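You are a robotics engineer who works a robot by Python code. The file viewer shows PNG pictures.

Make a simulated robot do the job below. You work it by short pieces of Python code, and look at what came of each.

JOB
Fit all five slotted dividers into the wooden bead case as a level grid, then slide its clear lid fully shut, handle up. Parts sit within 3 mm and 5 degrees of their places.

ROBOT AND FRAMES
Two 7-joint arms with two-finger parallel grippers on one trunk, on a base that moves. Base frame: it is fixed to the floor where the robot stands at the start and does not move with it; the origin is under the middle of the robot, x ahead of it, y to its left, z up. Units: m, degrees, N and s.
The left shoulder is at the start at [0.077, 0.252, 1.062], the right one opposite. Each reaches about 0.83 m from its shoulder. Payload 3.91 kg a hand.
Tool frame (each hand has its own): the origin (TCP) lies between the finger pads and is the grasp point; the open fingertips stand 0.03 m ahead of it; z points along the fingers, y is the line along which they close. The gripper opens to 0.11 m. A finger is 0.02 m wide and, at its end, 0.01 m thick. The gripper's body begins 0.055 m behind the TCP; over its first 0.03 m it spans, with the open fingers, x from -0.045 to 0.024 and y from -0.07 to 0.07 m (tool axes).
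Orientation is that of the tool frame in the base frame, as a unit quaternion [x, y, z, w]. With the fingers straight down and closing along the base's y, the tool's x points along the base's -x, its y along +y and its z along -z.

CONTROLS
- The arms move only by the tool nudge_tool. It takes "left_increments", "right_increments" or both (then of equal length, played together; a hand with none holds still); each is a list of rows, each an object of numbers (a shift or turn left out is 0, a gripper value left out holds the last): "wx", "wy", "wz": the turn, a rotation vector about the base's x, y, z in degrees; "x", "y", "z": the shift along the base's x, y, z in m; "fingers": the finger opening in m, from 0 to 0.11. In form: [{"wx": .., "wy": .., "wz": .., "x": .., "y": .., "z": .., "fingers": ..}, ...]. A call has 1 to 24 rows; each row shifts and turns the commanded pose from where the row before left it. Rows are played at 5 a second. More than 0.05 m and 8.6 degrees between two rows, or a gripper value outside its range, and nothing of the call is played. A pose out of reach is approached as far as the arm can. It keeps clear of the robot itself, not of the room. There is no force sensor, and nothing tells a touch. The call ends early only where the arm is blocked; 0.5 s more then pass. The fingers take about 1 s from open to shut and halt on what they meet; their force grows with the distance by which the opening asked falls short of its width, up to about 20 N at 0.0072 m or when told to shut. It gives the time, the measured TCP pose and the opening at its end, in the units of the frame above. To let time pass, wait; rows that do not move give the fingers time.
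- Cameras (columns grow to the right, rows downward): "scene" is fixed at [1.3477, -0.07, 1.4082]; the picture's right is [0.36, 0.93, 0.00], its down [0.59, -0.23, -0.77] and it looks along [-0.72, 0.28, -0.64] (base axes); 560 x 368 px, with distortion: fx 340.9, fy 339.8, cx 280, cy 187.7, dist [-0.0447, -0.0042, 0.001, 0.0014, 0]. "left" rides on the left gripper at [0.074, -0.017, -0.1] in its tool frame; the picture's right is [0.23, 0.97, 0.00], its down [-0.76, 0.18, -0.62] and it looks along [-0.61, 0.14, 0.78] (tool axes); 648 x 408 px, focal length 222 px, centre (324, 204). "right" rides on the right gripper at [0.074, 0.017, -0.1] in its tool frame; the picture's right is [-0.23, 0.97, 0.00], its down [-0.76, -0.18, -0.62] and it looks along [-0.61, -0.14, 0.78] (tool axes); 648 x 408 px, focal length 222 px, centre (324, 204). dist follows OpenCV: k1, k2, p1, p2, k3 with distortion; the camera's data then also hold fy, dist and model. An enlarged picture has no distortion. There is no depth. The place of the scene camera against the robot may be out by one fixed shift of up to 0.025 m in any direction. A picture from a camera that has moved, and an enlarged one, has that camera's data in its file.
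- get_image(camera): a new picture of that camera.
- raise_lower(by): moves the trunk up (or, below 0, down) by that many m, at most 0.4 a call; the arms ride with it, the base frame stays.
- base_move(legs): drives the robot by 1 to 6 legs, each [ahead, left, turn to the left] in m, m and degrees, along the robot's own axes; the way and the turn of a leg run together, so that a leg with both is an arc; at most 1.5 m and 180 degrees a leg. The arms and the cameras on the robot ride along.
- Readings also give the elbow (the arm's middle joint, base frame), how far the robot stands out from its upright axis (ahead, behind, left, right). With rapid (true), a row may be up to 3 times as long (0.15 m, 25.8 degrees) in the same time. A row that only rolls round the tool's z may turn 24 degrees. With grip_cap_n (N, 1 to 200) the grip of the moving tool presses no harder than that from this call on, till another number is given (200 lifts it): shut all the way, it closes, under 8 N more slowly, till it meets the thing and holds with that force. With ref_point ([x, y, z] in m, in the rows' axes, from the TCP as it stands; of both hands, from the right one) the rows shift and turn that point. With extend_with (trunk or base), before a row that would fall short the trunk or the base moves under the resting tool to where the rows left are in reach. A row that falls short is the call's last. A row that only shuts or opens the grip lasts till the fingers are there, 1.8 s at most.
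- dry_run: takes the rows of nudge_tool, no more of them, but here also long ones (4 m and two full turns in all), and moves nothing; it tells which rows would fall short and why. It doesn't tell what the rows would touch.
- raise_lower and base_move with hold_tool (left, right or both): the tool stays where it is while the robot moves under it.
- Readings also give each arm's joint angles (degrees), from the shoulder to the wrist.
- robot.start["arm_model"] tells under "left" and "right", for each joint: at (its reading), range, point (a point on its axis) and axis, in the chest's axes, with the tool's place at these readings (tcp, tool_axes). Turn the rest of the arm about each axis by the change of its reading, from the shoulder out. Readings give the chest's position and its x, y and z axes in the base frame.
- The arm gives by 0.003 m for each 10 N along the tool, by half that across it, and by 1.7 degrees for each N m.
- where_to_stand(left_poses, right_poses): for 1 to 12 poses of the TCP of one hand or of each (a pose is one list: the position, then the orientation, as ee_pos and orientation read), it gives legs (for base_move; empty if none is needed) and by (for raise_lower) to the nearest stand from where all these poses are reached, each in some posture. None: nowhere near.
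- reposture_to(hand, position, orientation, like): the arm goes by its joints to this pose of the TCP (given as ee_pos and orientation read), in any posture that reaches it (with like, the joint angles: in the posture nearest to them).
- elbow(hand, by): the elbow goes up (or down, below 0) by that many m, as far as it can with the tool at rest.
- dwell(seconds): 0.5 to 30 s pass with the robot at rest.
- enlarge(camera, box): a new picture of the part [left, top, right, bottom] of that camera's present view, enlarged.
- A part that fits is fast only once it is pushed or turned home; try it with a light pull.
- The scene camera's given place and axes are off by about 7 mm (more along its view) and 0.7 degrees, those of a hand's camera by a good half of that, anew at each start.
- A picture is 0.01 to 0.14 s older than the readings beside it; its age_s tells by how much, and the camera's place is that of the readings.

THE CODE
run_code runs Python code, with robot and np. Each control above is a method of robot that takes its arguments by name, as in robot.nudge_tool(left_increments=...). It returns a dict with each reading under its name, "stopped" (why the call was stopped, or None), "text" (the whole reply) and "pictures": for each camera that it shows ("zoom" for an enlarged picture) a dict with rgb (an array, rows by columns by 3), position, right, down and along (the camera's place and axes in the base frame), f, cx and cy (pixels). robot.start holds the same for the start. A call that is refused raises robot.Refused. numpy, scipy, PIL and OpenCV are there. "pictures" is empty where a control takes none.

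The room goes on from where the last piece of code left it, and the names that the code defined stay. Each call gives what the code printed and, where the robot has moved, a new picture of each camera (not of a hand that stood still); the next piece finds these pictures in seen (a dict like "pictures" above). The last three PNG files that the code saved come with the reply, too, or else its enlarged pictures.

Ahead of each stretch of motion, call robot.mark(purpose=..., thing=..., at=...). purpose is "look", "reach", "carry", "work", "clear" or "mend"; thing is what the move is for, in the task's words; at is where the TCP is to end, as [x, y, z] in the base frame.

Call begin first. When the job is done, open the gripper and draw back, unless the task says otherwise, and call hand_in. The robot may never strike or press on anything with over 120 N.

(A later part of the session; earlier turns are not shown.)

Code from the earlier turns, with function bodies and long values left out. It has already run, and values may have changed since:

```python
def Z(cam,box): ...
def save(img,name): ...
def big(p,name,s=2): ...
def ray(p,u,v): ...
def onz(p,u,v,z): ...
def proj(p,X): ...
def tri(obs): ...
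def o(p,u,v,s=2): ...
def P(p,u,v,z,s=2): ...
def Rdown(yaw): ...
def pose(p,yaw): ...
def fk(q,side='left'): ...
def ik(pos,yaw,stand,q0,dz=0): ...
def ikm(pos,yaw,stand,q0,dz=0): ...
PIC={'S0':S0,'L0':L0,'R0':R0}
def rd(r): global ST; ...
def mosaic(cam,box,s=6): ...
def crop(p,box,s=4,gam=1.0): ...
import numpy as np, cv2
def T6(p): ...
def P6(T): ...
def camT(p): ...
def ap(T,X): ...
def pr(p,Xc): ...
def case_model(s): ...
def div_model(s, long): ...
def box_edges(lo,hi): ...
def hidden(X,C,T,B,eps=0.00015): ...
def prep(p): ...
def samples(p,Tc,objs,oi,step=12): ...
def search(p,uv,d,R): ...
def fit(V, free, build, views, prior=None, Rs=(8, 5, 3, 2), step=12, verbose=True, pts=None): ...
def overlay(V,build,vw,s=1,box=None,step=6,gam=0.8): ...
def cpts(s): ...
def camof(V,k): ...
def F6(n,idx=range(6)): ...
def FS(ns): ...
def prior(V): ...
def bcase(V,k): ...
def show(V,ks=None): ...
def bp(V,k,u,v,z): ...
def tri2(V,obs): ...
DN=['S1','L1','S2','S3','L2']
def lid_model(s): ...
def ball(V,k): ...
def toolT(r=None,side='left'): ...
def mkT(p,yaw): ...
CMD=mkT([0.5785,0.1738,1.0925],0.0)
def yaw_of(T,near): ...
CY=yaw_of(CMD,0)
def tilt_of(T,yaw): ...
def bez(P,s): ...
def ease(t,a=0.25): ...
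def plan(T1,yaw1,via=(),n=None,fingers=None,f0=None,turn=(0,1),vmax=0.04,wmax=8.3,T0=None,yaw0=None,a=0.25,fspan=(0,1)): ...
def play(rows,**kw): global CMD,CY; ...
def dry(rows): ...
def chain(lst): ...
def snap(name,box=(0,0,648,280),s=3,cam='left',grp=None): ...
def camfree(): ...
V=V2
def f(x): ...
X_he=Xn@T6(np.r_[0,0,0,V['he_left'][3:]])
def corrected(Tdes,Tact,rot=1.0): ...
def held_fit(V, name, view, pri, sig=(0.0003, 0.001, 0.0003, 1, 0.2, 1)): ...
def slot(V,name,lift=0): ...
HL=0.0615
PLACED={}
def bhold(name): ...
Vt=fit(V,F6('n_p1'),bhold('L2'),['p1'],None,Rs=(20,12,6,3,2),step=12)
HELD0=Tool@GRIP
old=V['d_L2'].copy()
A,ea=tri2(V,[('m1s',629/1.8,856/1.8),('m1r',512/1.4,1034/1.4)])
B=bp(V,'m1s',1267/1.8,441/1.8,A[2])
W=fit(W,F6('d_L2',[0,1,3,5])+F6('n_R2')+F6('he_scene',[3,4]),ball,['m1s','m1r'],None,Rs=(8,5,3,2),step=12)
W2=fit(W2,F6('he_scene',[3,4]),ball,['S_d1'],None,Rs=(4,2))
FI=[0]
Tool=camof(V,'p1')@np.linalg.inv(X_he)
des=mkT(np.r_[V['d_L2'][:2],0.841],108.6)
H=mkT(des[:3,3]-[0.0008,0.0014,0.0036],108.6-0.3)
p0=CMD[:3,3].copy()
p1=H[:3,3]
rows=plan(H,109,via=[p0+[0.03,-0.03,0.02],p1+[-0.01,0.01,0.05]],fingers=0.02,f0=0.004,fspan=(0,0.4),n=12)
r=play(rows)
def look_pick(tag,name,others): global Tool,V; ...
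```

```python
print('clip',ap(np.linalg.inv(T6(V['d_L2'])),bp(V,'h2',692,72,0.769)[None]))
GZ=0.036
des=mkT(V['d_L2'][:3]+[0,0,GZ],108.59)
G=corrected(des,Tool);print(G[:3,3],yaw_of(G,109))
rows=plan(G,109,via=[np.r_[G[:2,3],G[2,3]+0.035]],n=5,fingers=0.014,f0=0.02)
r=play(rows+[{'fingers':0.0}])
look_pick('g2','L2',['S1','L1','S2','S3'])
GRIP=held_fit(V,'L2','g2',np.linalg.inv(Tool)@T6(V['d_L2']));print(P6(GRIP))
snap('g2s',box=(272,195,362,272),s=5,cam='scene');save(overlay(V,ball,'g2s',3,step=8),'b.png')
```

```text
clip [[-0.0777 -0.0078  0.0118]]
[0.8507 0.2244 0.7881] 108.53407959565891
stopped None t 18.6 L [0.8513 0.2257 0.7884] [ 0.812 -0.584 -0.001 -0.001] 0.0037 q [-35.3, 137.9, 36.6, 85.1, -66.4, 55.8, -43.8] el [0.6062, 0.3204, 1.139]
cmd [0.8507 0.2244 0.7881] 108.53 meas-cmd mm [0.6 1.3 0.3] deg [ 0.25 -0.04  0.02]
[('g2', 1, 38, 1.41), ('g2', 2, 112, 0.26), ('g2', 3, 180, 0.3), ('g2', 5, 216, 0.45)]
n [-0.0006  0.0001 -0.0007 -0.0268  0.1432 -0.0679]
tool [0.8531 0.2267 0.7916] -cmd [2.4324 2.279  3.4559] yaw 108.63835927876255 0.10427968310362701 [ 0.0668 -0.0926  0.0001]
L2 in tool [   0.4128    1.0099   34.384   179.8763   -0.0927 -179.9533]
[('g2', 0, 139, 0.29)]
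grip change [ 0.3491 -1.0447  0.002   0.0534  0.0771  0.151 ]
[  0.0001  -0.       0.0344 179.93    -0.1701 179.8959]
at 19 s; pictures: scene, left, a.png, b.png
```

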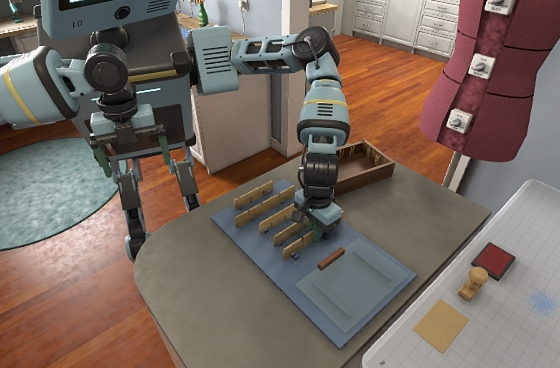

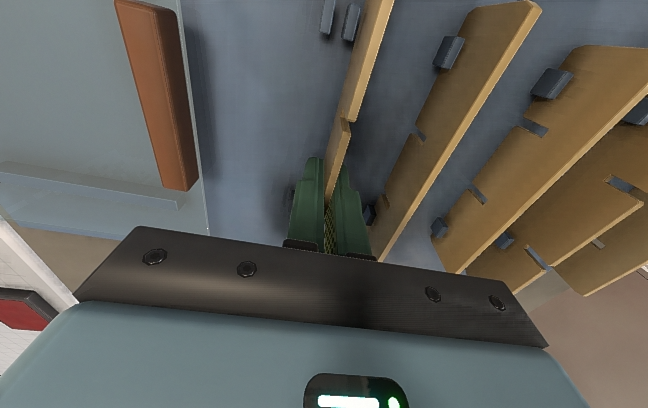

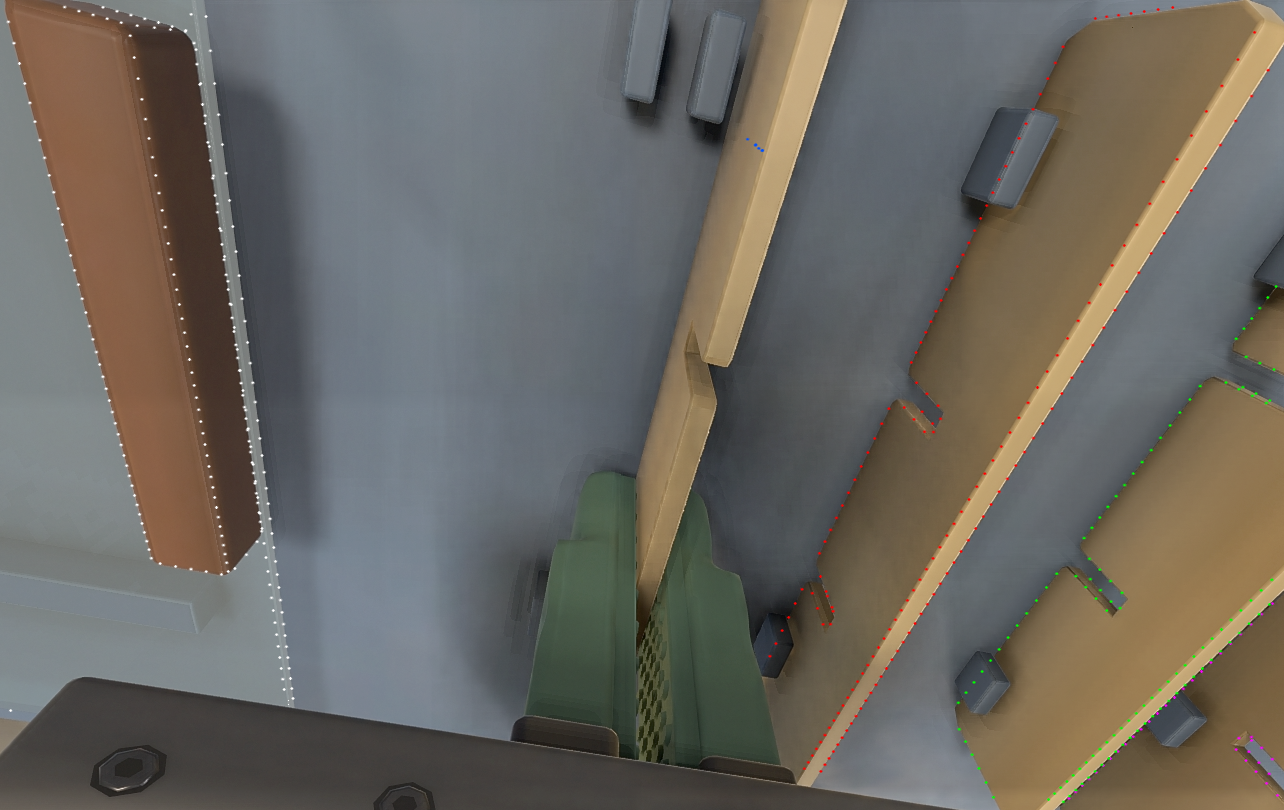

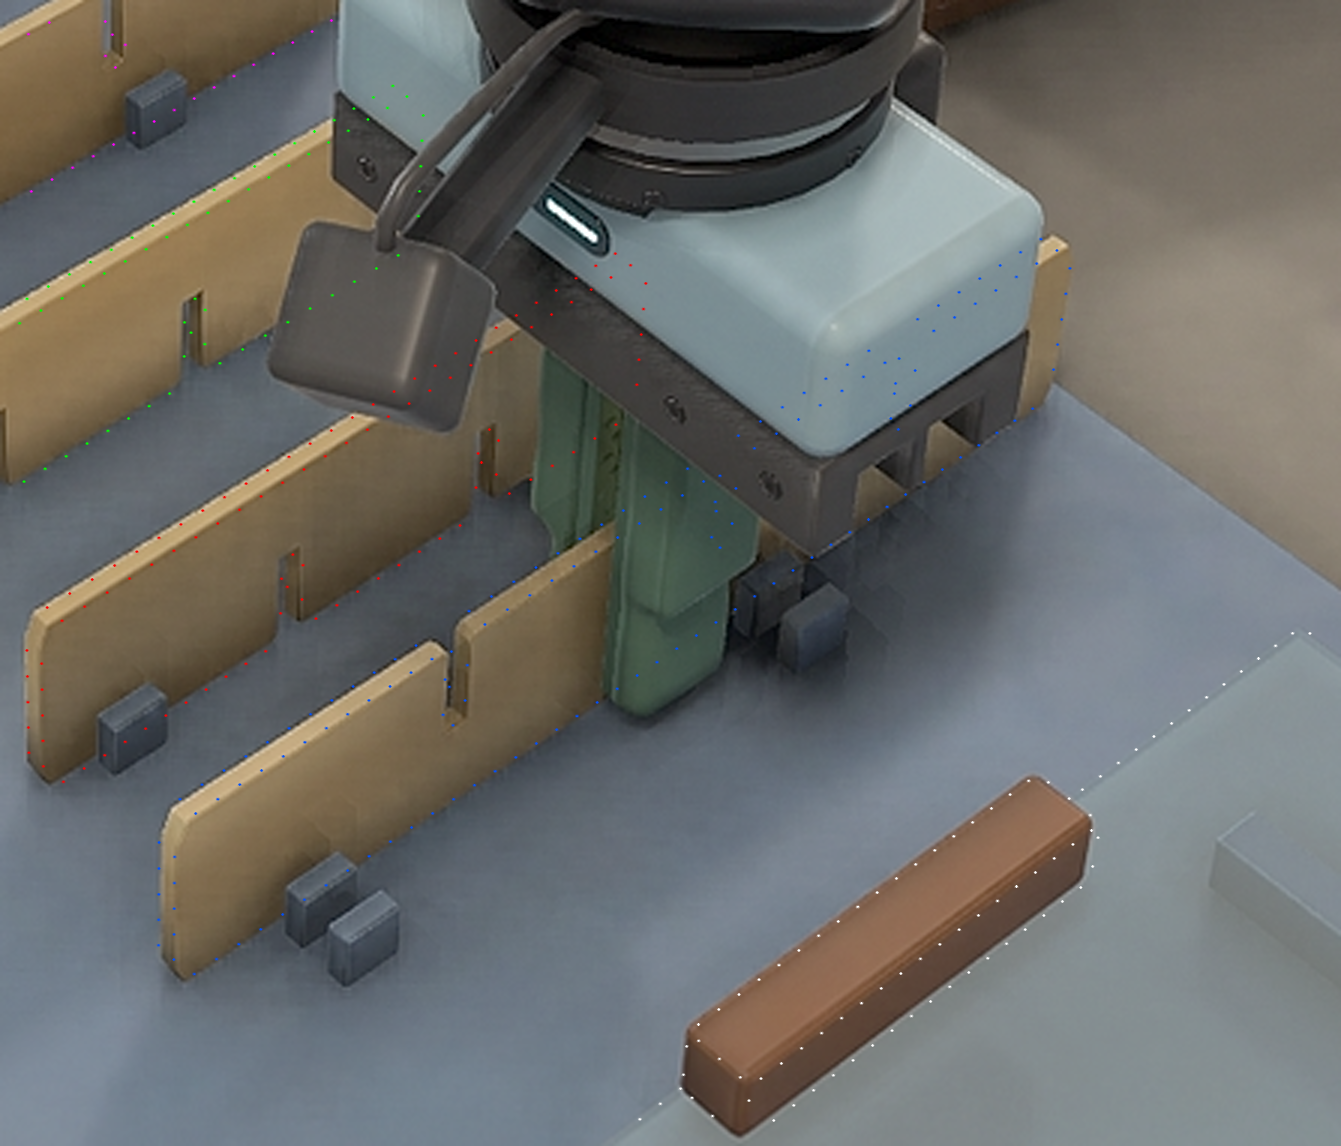

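```python
def shift_rows(d,n,fingers=None):
    T=CMD.copy();T[:3,3]+=d;return plan(T,CY,n=n,fingers=fingers)
robot.mark(purpose='carry',thing='first long slotted divider into the bead case',at=[0.641,0.457,0.79])
r=play(shift_rows([0,0,0.025],4,0.0))
snap('g2b',box=(112,0,540,270))
G2=held_fit(V,'L2','g2b',GRIP,sig=(.003,.001,.003,1,2,1));print(P6(G2))
G3=held_fit(V,'L2','g2',GRIP,sig=(.003,.001,.003,1,2,1));print(P6(G3))
save(np.hstack([crop(PIC['g2'],[560,150,860,700],2),crop(PIC['g2b'],[560,150,860,700],2)]),'a.png')
```

```text
stopped None t 19.9 L [0.849  0.2238 0.8115] [ 0.812 -0.584 -0.001 -0.002] 0.0035 q [-32.0, 136.8, 37.4, 86.6, -66.3, 59.1, -43.5] el [0.5997, 0.3257, 1.1515]
cmd [0.8507 0.2244 0.8131] 108.53 meas-cmd mm [-1.7 -0.6 -1.6] deg [ 0.34 -0.11  0.02]
[('g2b', 0, 143, 0.12)]
grip change [ 1.8782  0.2034 -4.1179 -0.7947 -0.7646 -0.3002]
[  -0.0018    0.0002    0.0385  179.1344    0.5948 -179.8049]
[('g2', 0, 145, 0.17)]
grip change [ 1.853   0.3159 -3.5044 -0.4598 -0.9098 -0.2906]
[  -0.0018    0.0003    0.0379  179.4694    0.74   -179.8147]
at 20 s; pictures: scene, left, a.png
```

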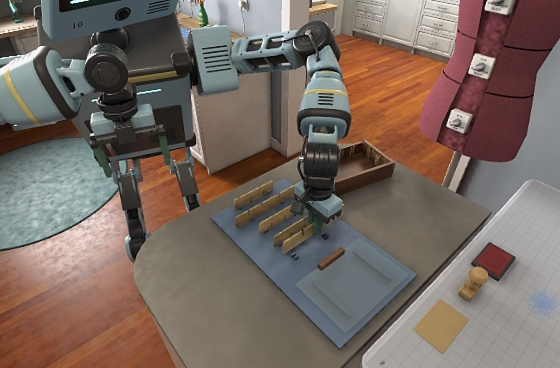

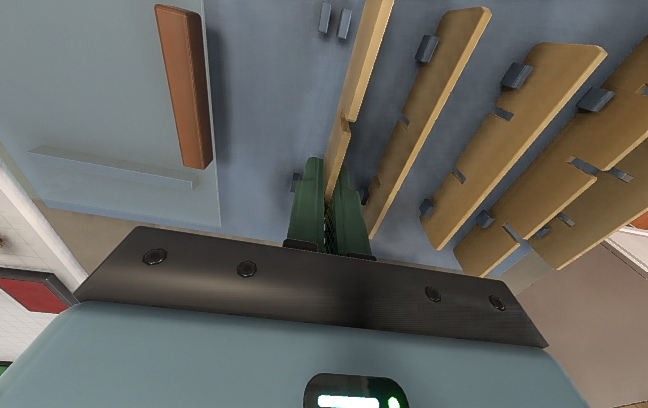

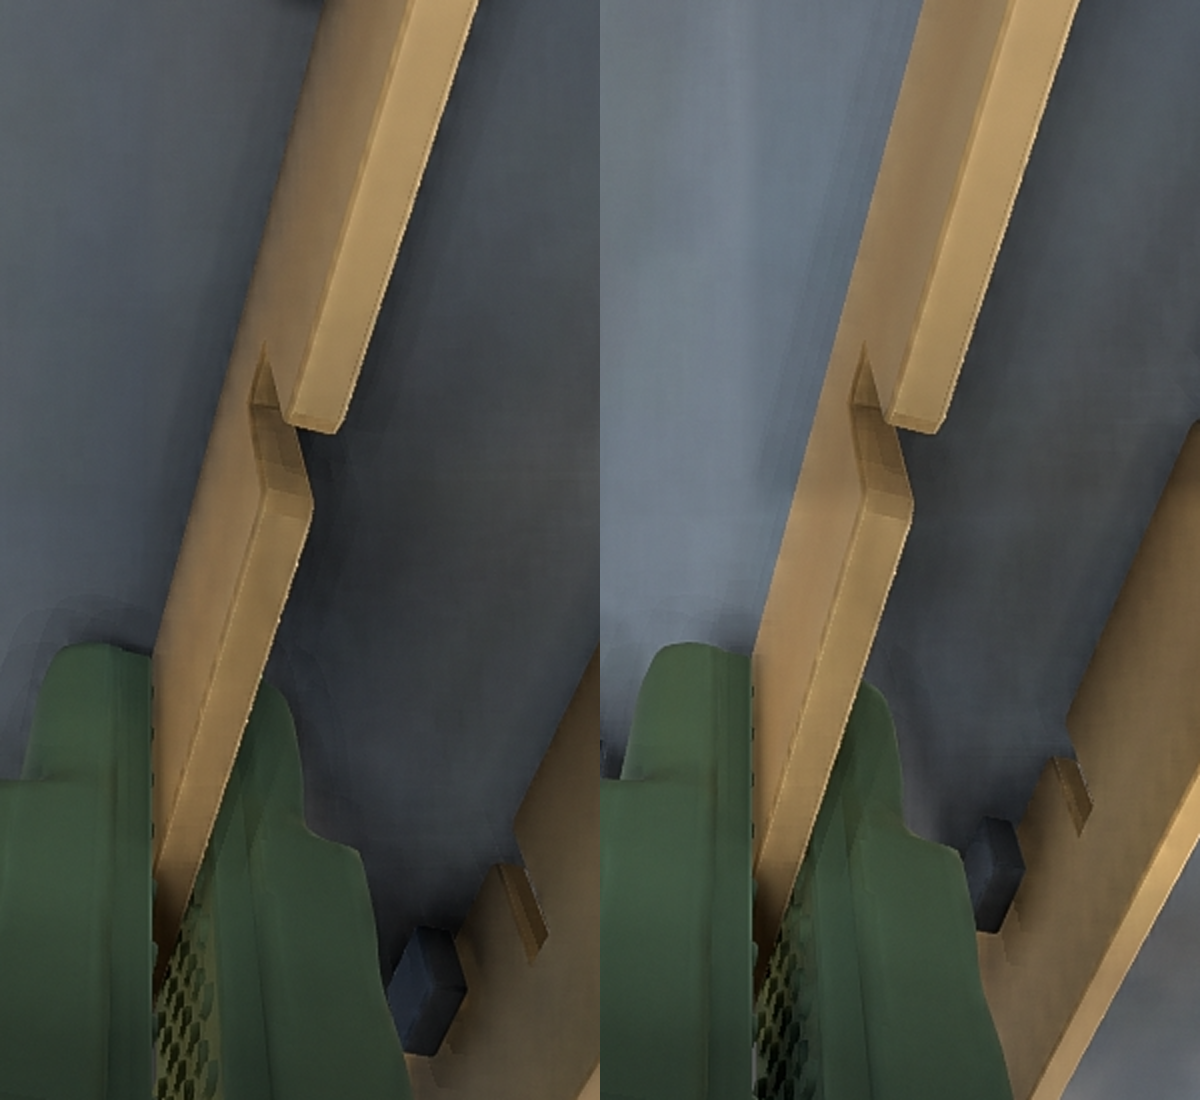

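```python
OFFP=np.array([0.0002,0.0013,0.0038]);OFFY=0.22
des=slot(V,'L2',HL)@np.linalg.inv(GRIP)
H=mkT(des[:3,3]-OFFP,yaw_of(des,96)-OFFY);print(H[:3,3],yaw_of(H,96))
p0=CMD[:3,3].copy();p1=H[:3,3]
rows=plan(H,96,via=[p0+[0,0,0.06],p0+[0,0,0.09],p1+[0.02,-0.02,0.04],p1+[0,0,0.025]],turn=(0.25,0.9),n=18,fingers=0.0,vmax=0.035)
print(len(rows))
r=play(rows)
def look_place(tag,name,scene=True):
    global V,Tool,HELD0,FI,ERR
    snap(tag,box=(112,0,540,270))
    V['held']=np.zeros(6);HELD0=CMD@GRIP;FI=[0]+list(range(2,2+len(PLACED)))
    def b(W,k):
        p,Tc,objs,fi=bhold(name)(W,k);objs[1]=(Tc@np.linalg.inv(X_he)@GRIP,)+objs[1][1:];return p,Tc,objs,fi
    V=fit(V,F6('n_'+tag),b,[tag],None,Rs=(20,12,6,3,2),step=12);print('n',V['n_'+tag],'sd',V['_sd'])
    Tool=camof(V,tag)@np.linalg.inv(X_he);HELD0=Tool@GRIP
    print('tool-cmd',(Tool[:3,3]-CMD[:3,3])*1e3,'yaw',yaw_of(Tool,CY)-CY)
    ERR=P6(np.linalg.inv(slot(V,name))@HELD0);print('held vs slot',ERR*[1e3,1e3,1e3,1,1,1])
    save(overlay(V,bhold(name),tag,1,step=14),'a.png')
    if scene:
        snap(tag+'s',box=(298,122,400,192),s=5,cam='scene');FI=[0]
        W=fit(V,F6('he_scene',[3,4]),bhold(name),[tag+'s'],None,Rs=(4,2),verbose=False);FI=[1]
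        save(overlay(W,bhold(name),tag+'s',2.6,step=8),'b.png')
        W=fit(W,F6('held',[0,2,4]),bhold(name),[tag+'s'],None,Rs=(5,3,2),step=8);print('scene says: held change (along, up, pitch)',W['held'][[0,2,4]]*[1e3,1e3,1])
look_place('p2','L2')
```

```text
[0.6407 0.4562 0.8487] 95.52417993722906
22
stopped None t 24.6 L [0.6413 0.4558 0.8481] [ 0.741 -0.671  0.     0.001] 0.0035 q [3.5, 72.2, 39.7, 102.9, -103.3, 102.7, -83.0] el [0.3402, 0.4335, 0.976]
cmd [0.6407 0.4562 0.8487] 95.52 meas-cmd mm [ 0.6 -0.4 -0.6] deg [-0.08  0.08  0.15]
[('p2', 0, 487, 0.32)]
n [ 0.0005  0.0005  0.0005  0.1107 -0.0246 -0.1668] sd [0.0002 0.0002 0.0001 0.0453 0.0549 0.0414]
tool-cmd [0.5282 1.3036 3.5084] yaw 0.29873412277794387
held vs slot [-0.2626 -0.3519 61.2089 -0.0412  0.388   0.0786]
[('p2s', 1, 128, 0.08)]
scene says: held change (along, up, pitch) [-0.0182 -0.5967  0.0411]
at 25 s; pictures: scene, left, a.png, b.png
```

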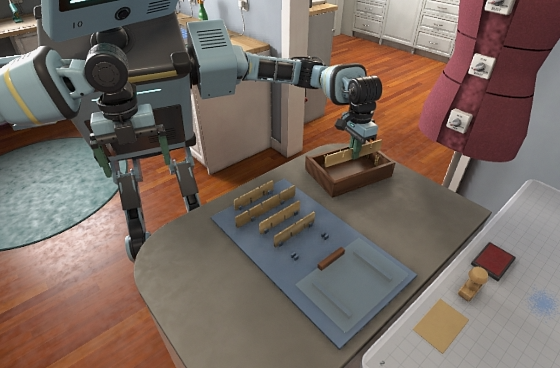

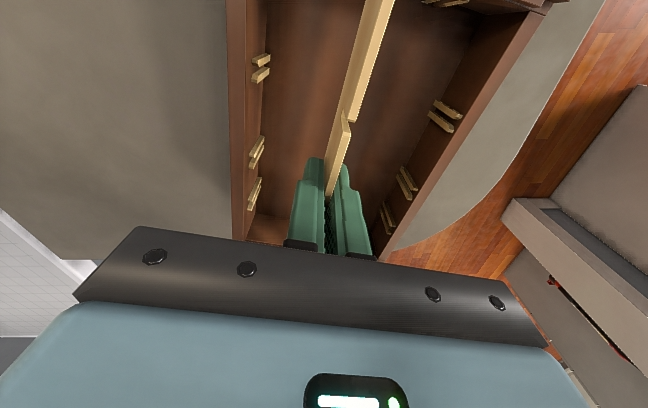

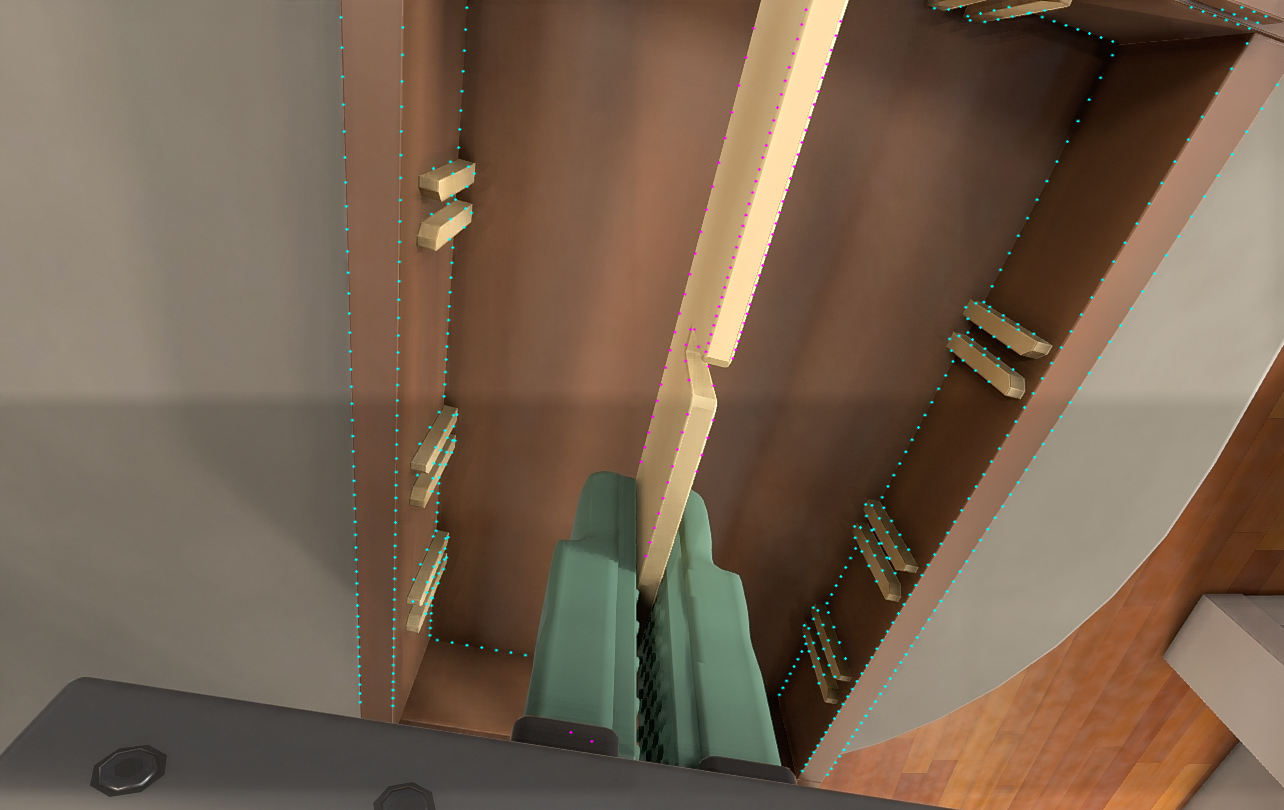

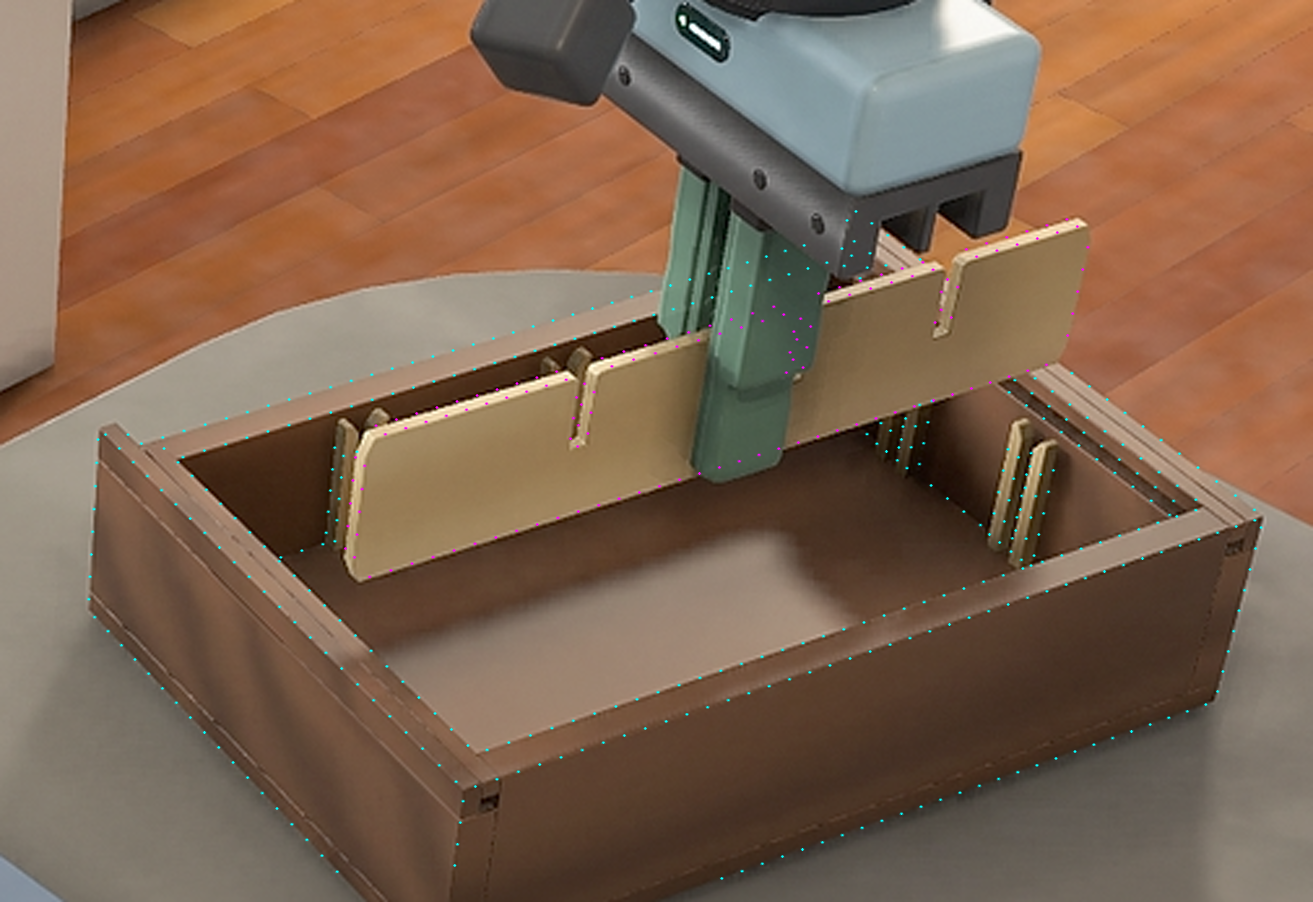

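```python
def descend(name,lift,n=6,rot=1.0,first=0.3):
    des=slot(V,name,lift)@np.linalg.inv(GRIP);G=corrected(des,Tool,rot)
    dz=CMD[2,3]-G[2,3]
    return plan(G,CY,via=[np.r_[G[:2,3],CMD[2,3]-dz*0.1],np.r_[G[:2,3],CMD[2,3]-dz*0.6]],turn=(0,first),n=n,fingers=0.0)
r=play(descend('L2',0.030,6))
look_place('p3','L2')
```

```text
stopped None t 26.1 L [0.6397 0.4564 0.8174] [ 0.742 -0.67  -0.001 -0.004] 0.0035 q [0.6, 71.4, 37.7, 102.9, -104.8, 97.7, -83.0] el [0.3321, 0.4317, 0.9737]
cmd [0.6403 0.4562 0.8175] 95.45 meas-cmd mm [-0.6  0.2 -0.1] deg [ 0.03 -0.31  0.39]
[('p3', 0, 441, 0.32)]
n [-0.0006 -0.0003 -0.0002 -0.057   0.069   0.0224] sd [0.0002 0.0001 0.0001 0.0488 0.0498 0.0345]
tool-cmd [0.4434 1.0331 3.8408] yaw 0.4124210762553986
held vs slot [-0.1347  0.0298 30.3328 -0.1375 -0.2093  0.1131]
[('p3s', 1, 113, 0.13)]
scene says: held change (along, up, pitch) [-0.0048 -0.242   0.1587]
at 26 s; pictures: scene, left, a.png, b.png
```

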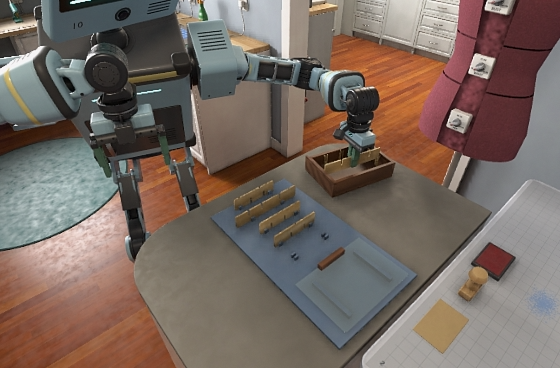

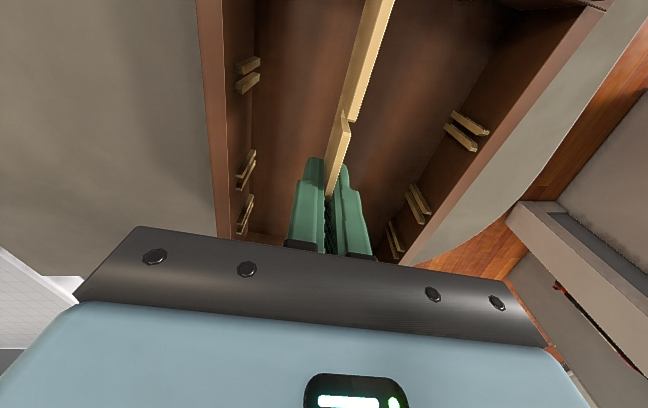

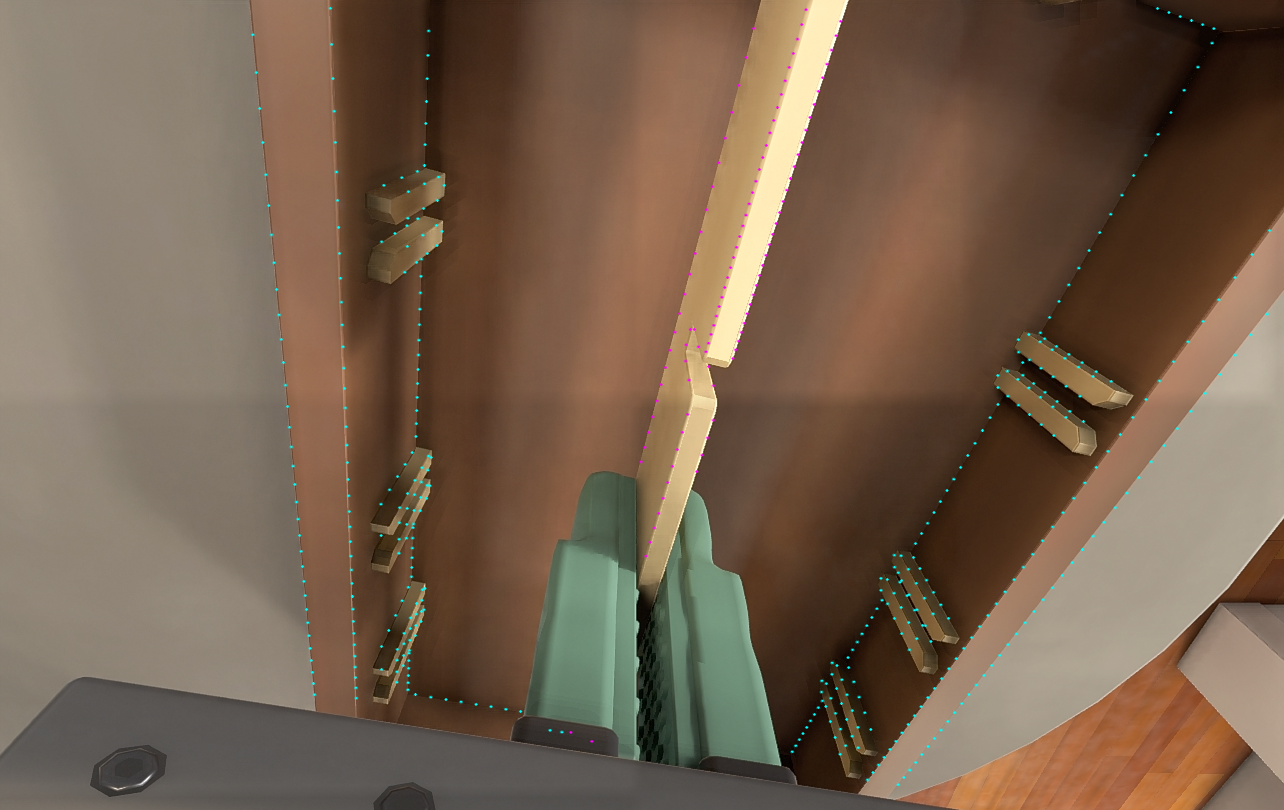

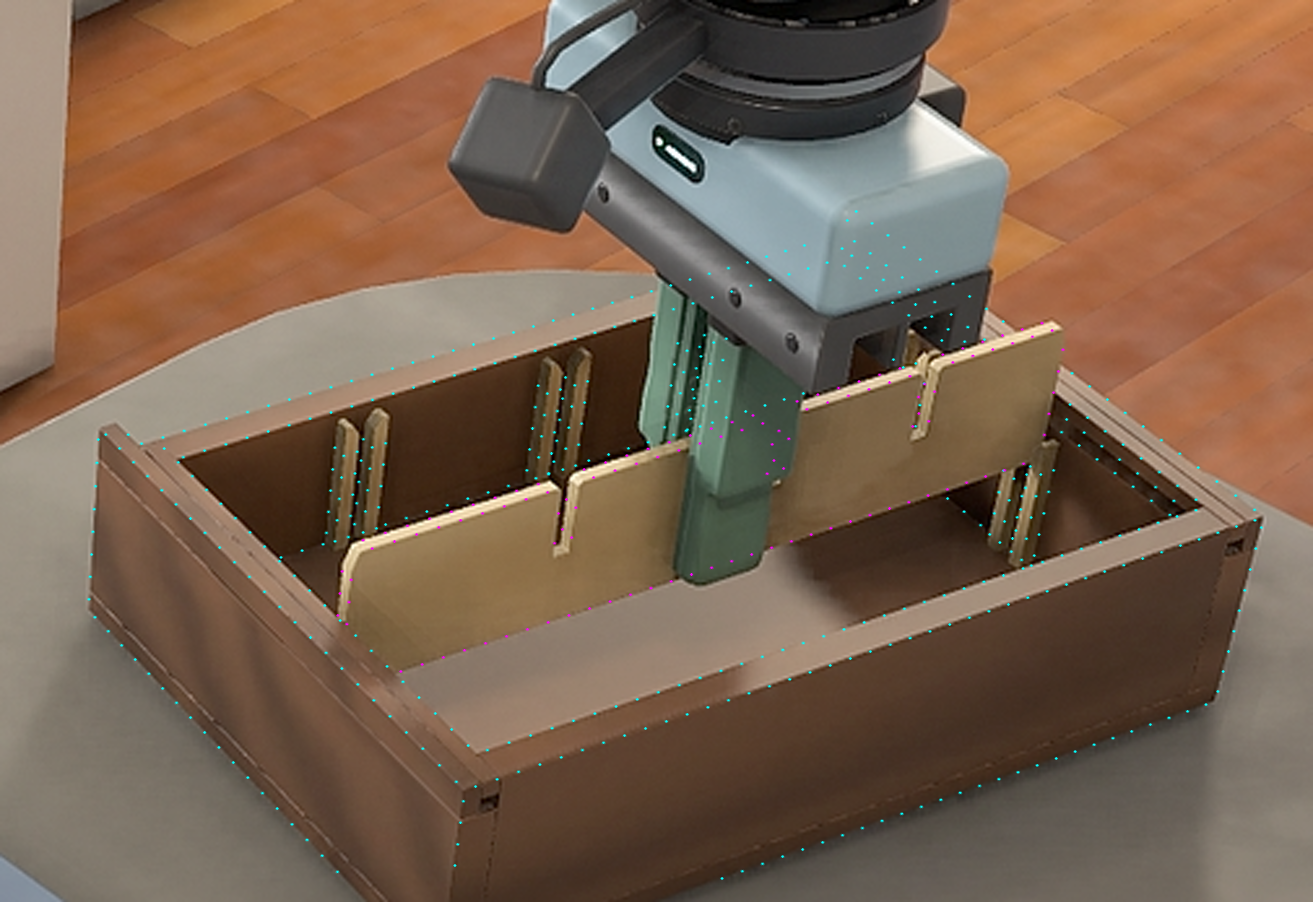

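```python
r=play(descend('L2',-0.0005,6,rot=0.0))
look_place('p4','L2')
```

```text
stopped None t 27.6 L [0.6401 0.4569 0.7882] [ 0.742 -0.67  -0.001 -0.002] 0.0035 q [0.4, 71.2, 33.2, 101.3, -105.9, 92.9, -83.5] el [0.3348, 0.4314, 0.9714]
cmd [0.6404 0.4565 0.7867] 95.45 meas-cmd mm [-0.3  0.4  1.5] deg [-0.13 -0.15  0.39]
[('p4', 0, 404, 0.28)]
n [-0.0001 -0.0001 -0.0005 -0.1359 -0.0936  0.0159] sd [0.0002 0.0001 0.0001 0.0547 0.0713 0.0334]
tool-cmd [0.4206 1.4656 4.8675] yaw 0.3637693594630349
held vs slot [ 0.5535 -0.1354  0.5273 -0.1902 -0.2015  0.0643]
[('p4s', 1, 96, 0.15)]
scene says: held change (along, up, pitch) [ 0.2256 -0.3272  0.1988]
at 28 s; pictures: scene, left, a.png, b.png
```

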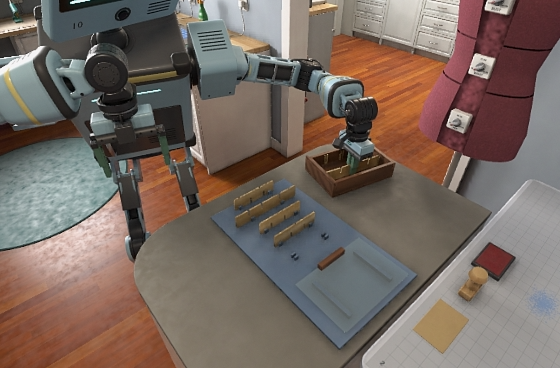

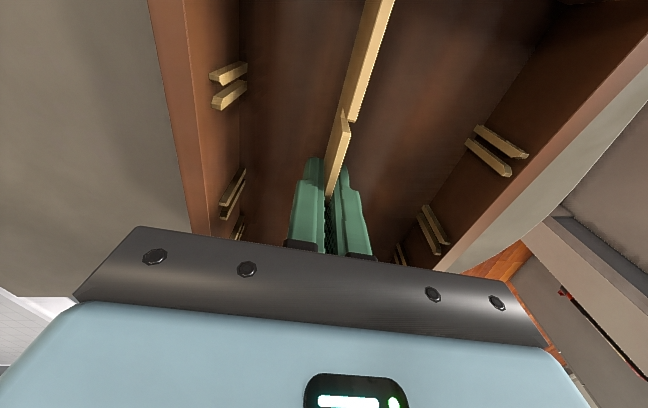

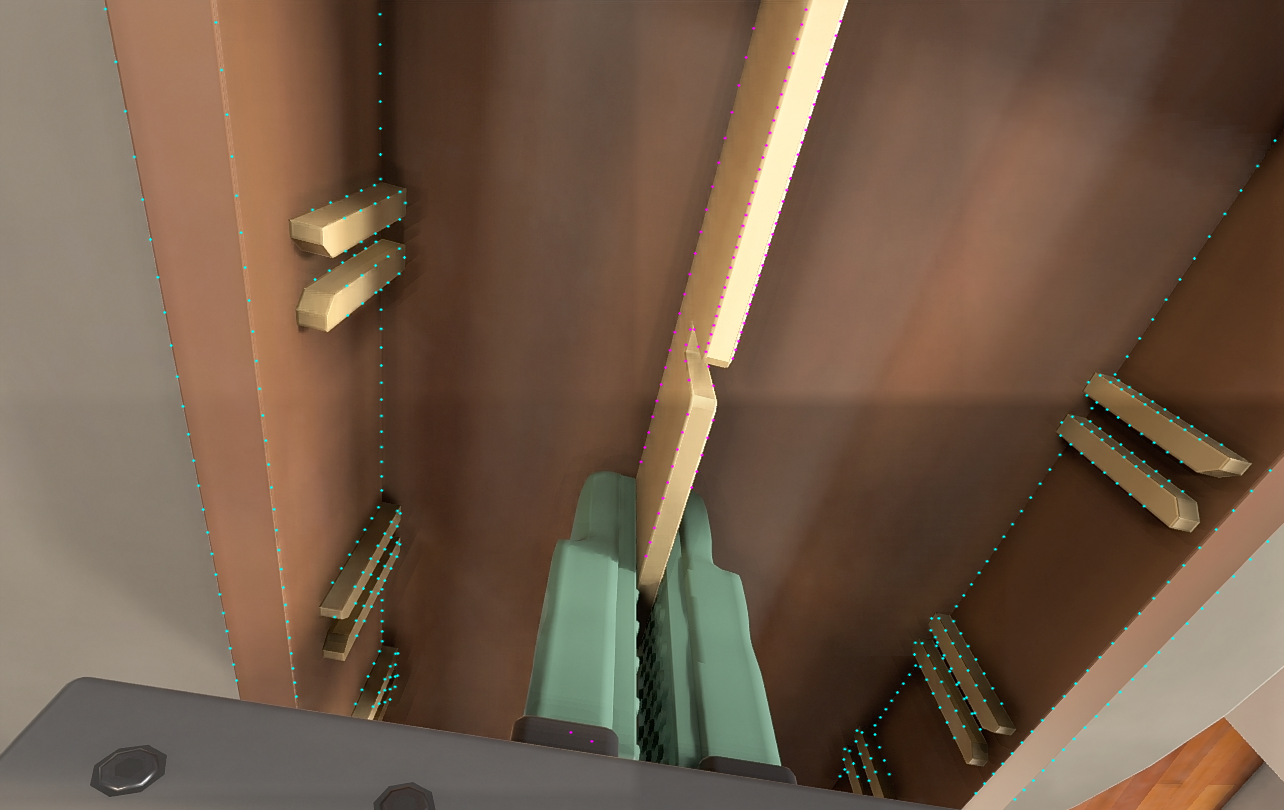

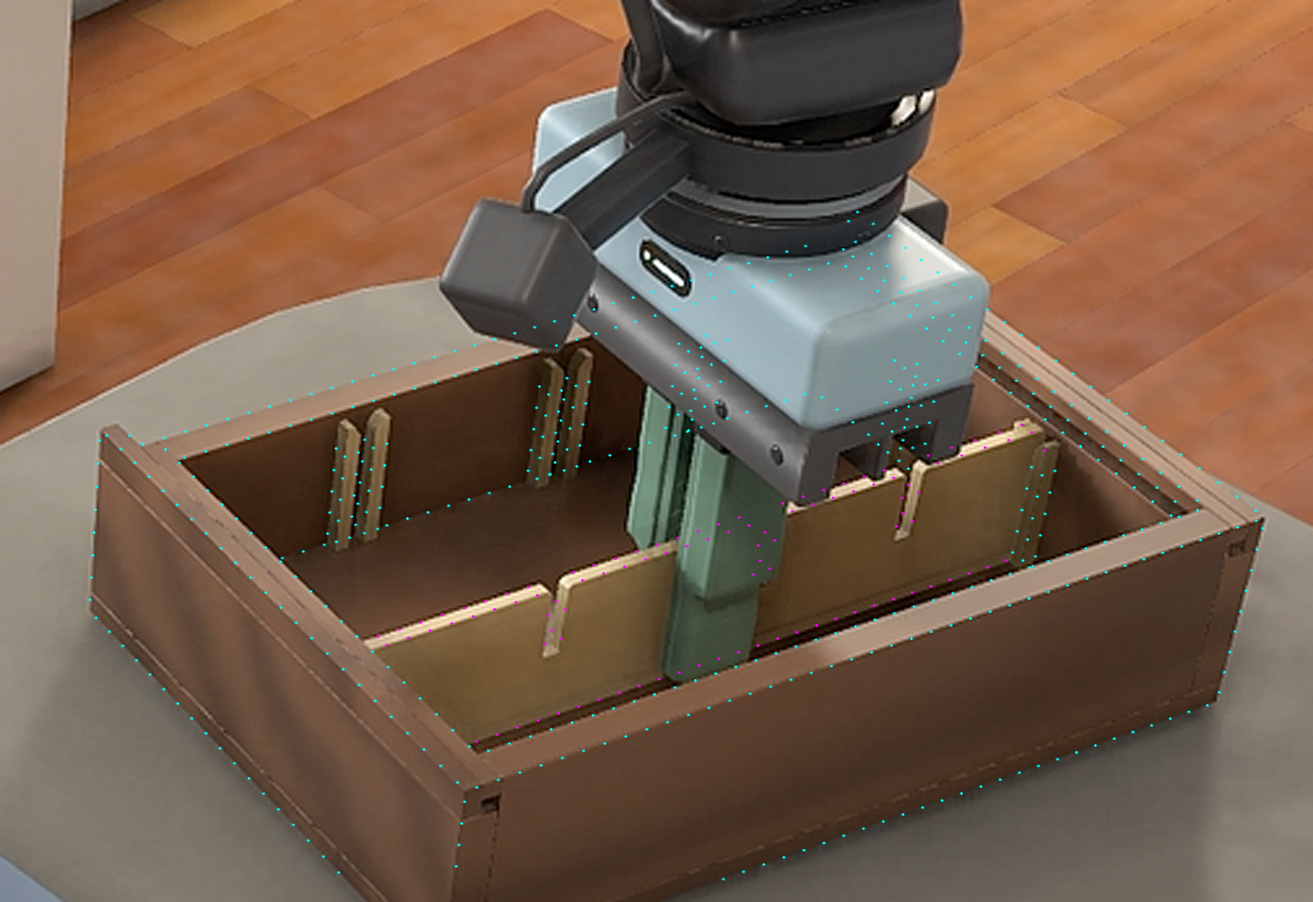

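```python
PLACED['L2']=1;V['pl_L2']=np.array([0.0005,0,0,0,0,0.])
OFFK=np.array([0.0015,0.0017,0.0040])
def go_pick(name,yaw,open_first=True,n=16,dry_only=False,zh=0.841,xy=None,fing=0.02,thing=None):
    xy=V['d_'+name][:2] if xy is None else xy
    H=mkT(np.r_[xy,zh]-OFFK,yaw-0.15)
    p0=CMD[:3,3].copy();p1=H[:3,3]
    rows=plan(H,yaw,via=[p0+[0,0,0.07],p0+[0,0,0.11],p0+[0,0,0.12],p1+[0,0,0.07],p1+[0,0,0.04]],turn=(0.36,0.92),n=n,vmax=0.045,a=0.2,fingers=fing,f0=0.014,fspan=(0.4,0.7))
    c=p0.copy();y=0;tr=[]
    for w in rows: c=c+[w['x'],w['y'],w['z']];y+=w['wz'];tr.append(np.r_[(c-p0)*1e3,y].round(0))
    print(len(rows),[t.tolist() for t in tr[:10]])
    if dry_only: dry(rows);return
    robot.mark(purpose='clear',thing='seated divider',at=list(map(float,p0+[0,0,0.06])))
    play([{'fingers':0.014}])
    robot.mark(purpose='reach',thing=thing or 'next slotted divider',at=list(map(float,p1-[0,0,0.048])))
    return play(rows)
go_pick('L1',108.91,dry_only=True)
```

```text
19 [[0.0, -0.0, 4.0, 0.0], [0.0, -0.0, 14.0, 0.0], [0.0, -0.0, 30.0, 0.0], [0.0, -1.0, 50.0, 0.0], [1.0, -6.0, 67.0, 0.0], [3.0, -15.0, 82.0, 0.0], [7.0, -32.0, 93.0, 0.0], [12.0, -56.0, 101.0, 1.0], [19.0, -88.0, 106.0, 2.0], [27.0, -126.0, 108.0, 3.0]]
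every row is in reach
at 28 s; pictures: scene
```

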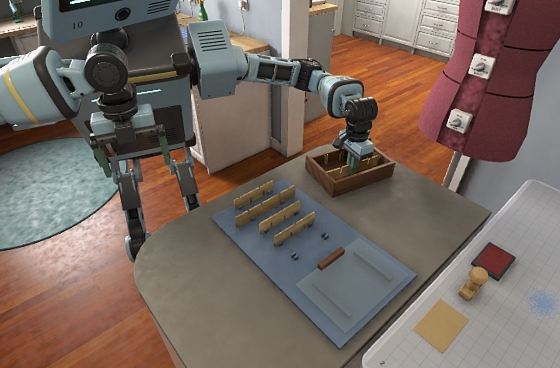

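```python
r=go_pick('L1',108.91,thing='second long slotted divider')
look_pick('h3','L1',['S1','L1','S2','S3'])
def look_case(tag):
    global V,FI,HELD0
    snap(tag,box=(300,134,402,200),s=5,cam='scene');HELD0=T6([0,0,-5,0,0,0]);V['held']=np.zeros(6)
    FI=[0];W=fit(V,F6('case',[0,1,5]),bhold('L2'),[tag],None,Rs=(8,4,2));print('case moved',(W['case']-V['case'])*[1e3,1e3,1e3,1,1,1])
    FI=list(range(2,2+len(PLACED)))
    W=fit(W,sum([F6('pl_'+n,[0,2,4]) for n in PLACED],[]),bhold('L2'),[tag],None,Rs=(4,2),step=8)
    for n in PLACED: print(n,W['pl_'+n]*[1e3,1e3,1e3,1,1,1])
    save(overlay(W,bhold('L2'),tag,2.6,step=10),'b.png');return W
W=look_case('c1')
```

```text
19 [[0.0, -0.0, 4.0, 0.0], [0.0, -0.0, 14.0, 0.0], [0.0, -0.0, 30.0, 0.0], [0.0, -1.0, 50.0, 0.0], [1.0, -6.0, 67.0, 0.0], [3.0, -15.0, 82.0, 0.0], [7.0, -32.0, 93.0, 0.0], [12.0, -56.0, 101.0, 1.0], [19.0, -88.0, 106.0, 2.0], [27.0, -126.0, 108.0, 3.0]]
stopped None t 28.1 L [0.6412 0.457  0.7865] [ 0.742 -0.67  -0.001 -0.002] 0.0135 q [0.4, 71.1, 33.1, 101.3, -106.0, 92.7, -83.5] el [0.3348, 0.4314, 0.9714]
cmd [0.6404 0.4565 0.7867] 95.45 meas-cmd mm [ 0.8  0.5 -0.2] deg [-0.13 -0.15  0.39]
stopped None t 32.2 L [0.7053 0.1475 0.8365] [ 0.812 -0.584 -0.004 -0.002] 0.0193 q [-19.9, 127.6, 36.4, 124.8, -82.9, 60.4, -11.4] el [0.5453, 0.3621, 1.1737]
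cmd [0.7065 0.1482 0.837 ] 108.76 meas-cmd mm [-1.2 -0.7 -0.5] deg [ 0.45  0.24 -0.21]
[('h3', 0, 101, 0.27), ('h3', 1, 130, 0.33), ('h3', 2, 133, 0.17), ('h3', 3, 145, 0.19)]
n [-0.0009  0.0007 -0.0021 -0.0793 -0.0121 -0.0759]
tool [0.7074 0.1493 0.8409] -cmd [0.8926 1.0909 3.9127] yaw 108.70756542825323 -0.05243457174678667 [ 0.0031 -0.365   0.    ]
L1 in tool [   0.1523   -0.766    83.8797 -179.7924    0.365    -0.2051]
[('c1', 0, 342, 0.22)]
case moved [ 0.3575  0.0372  0.      0.      0.     -0.0177]
[('c1', 2, 103, 0.08)]
L2 [ 0.7787  0.     -0.0115  0.      0.0243  0.    ]
at 32 s; pictures: scene, left, a.png, b.png
```

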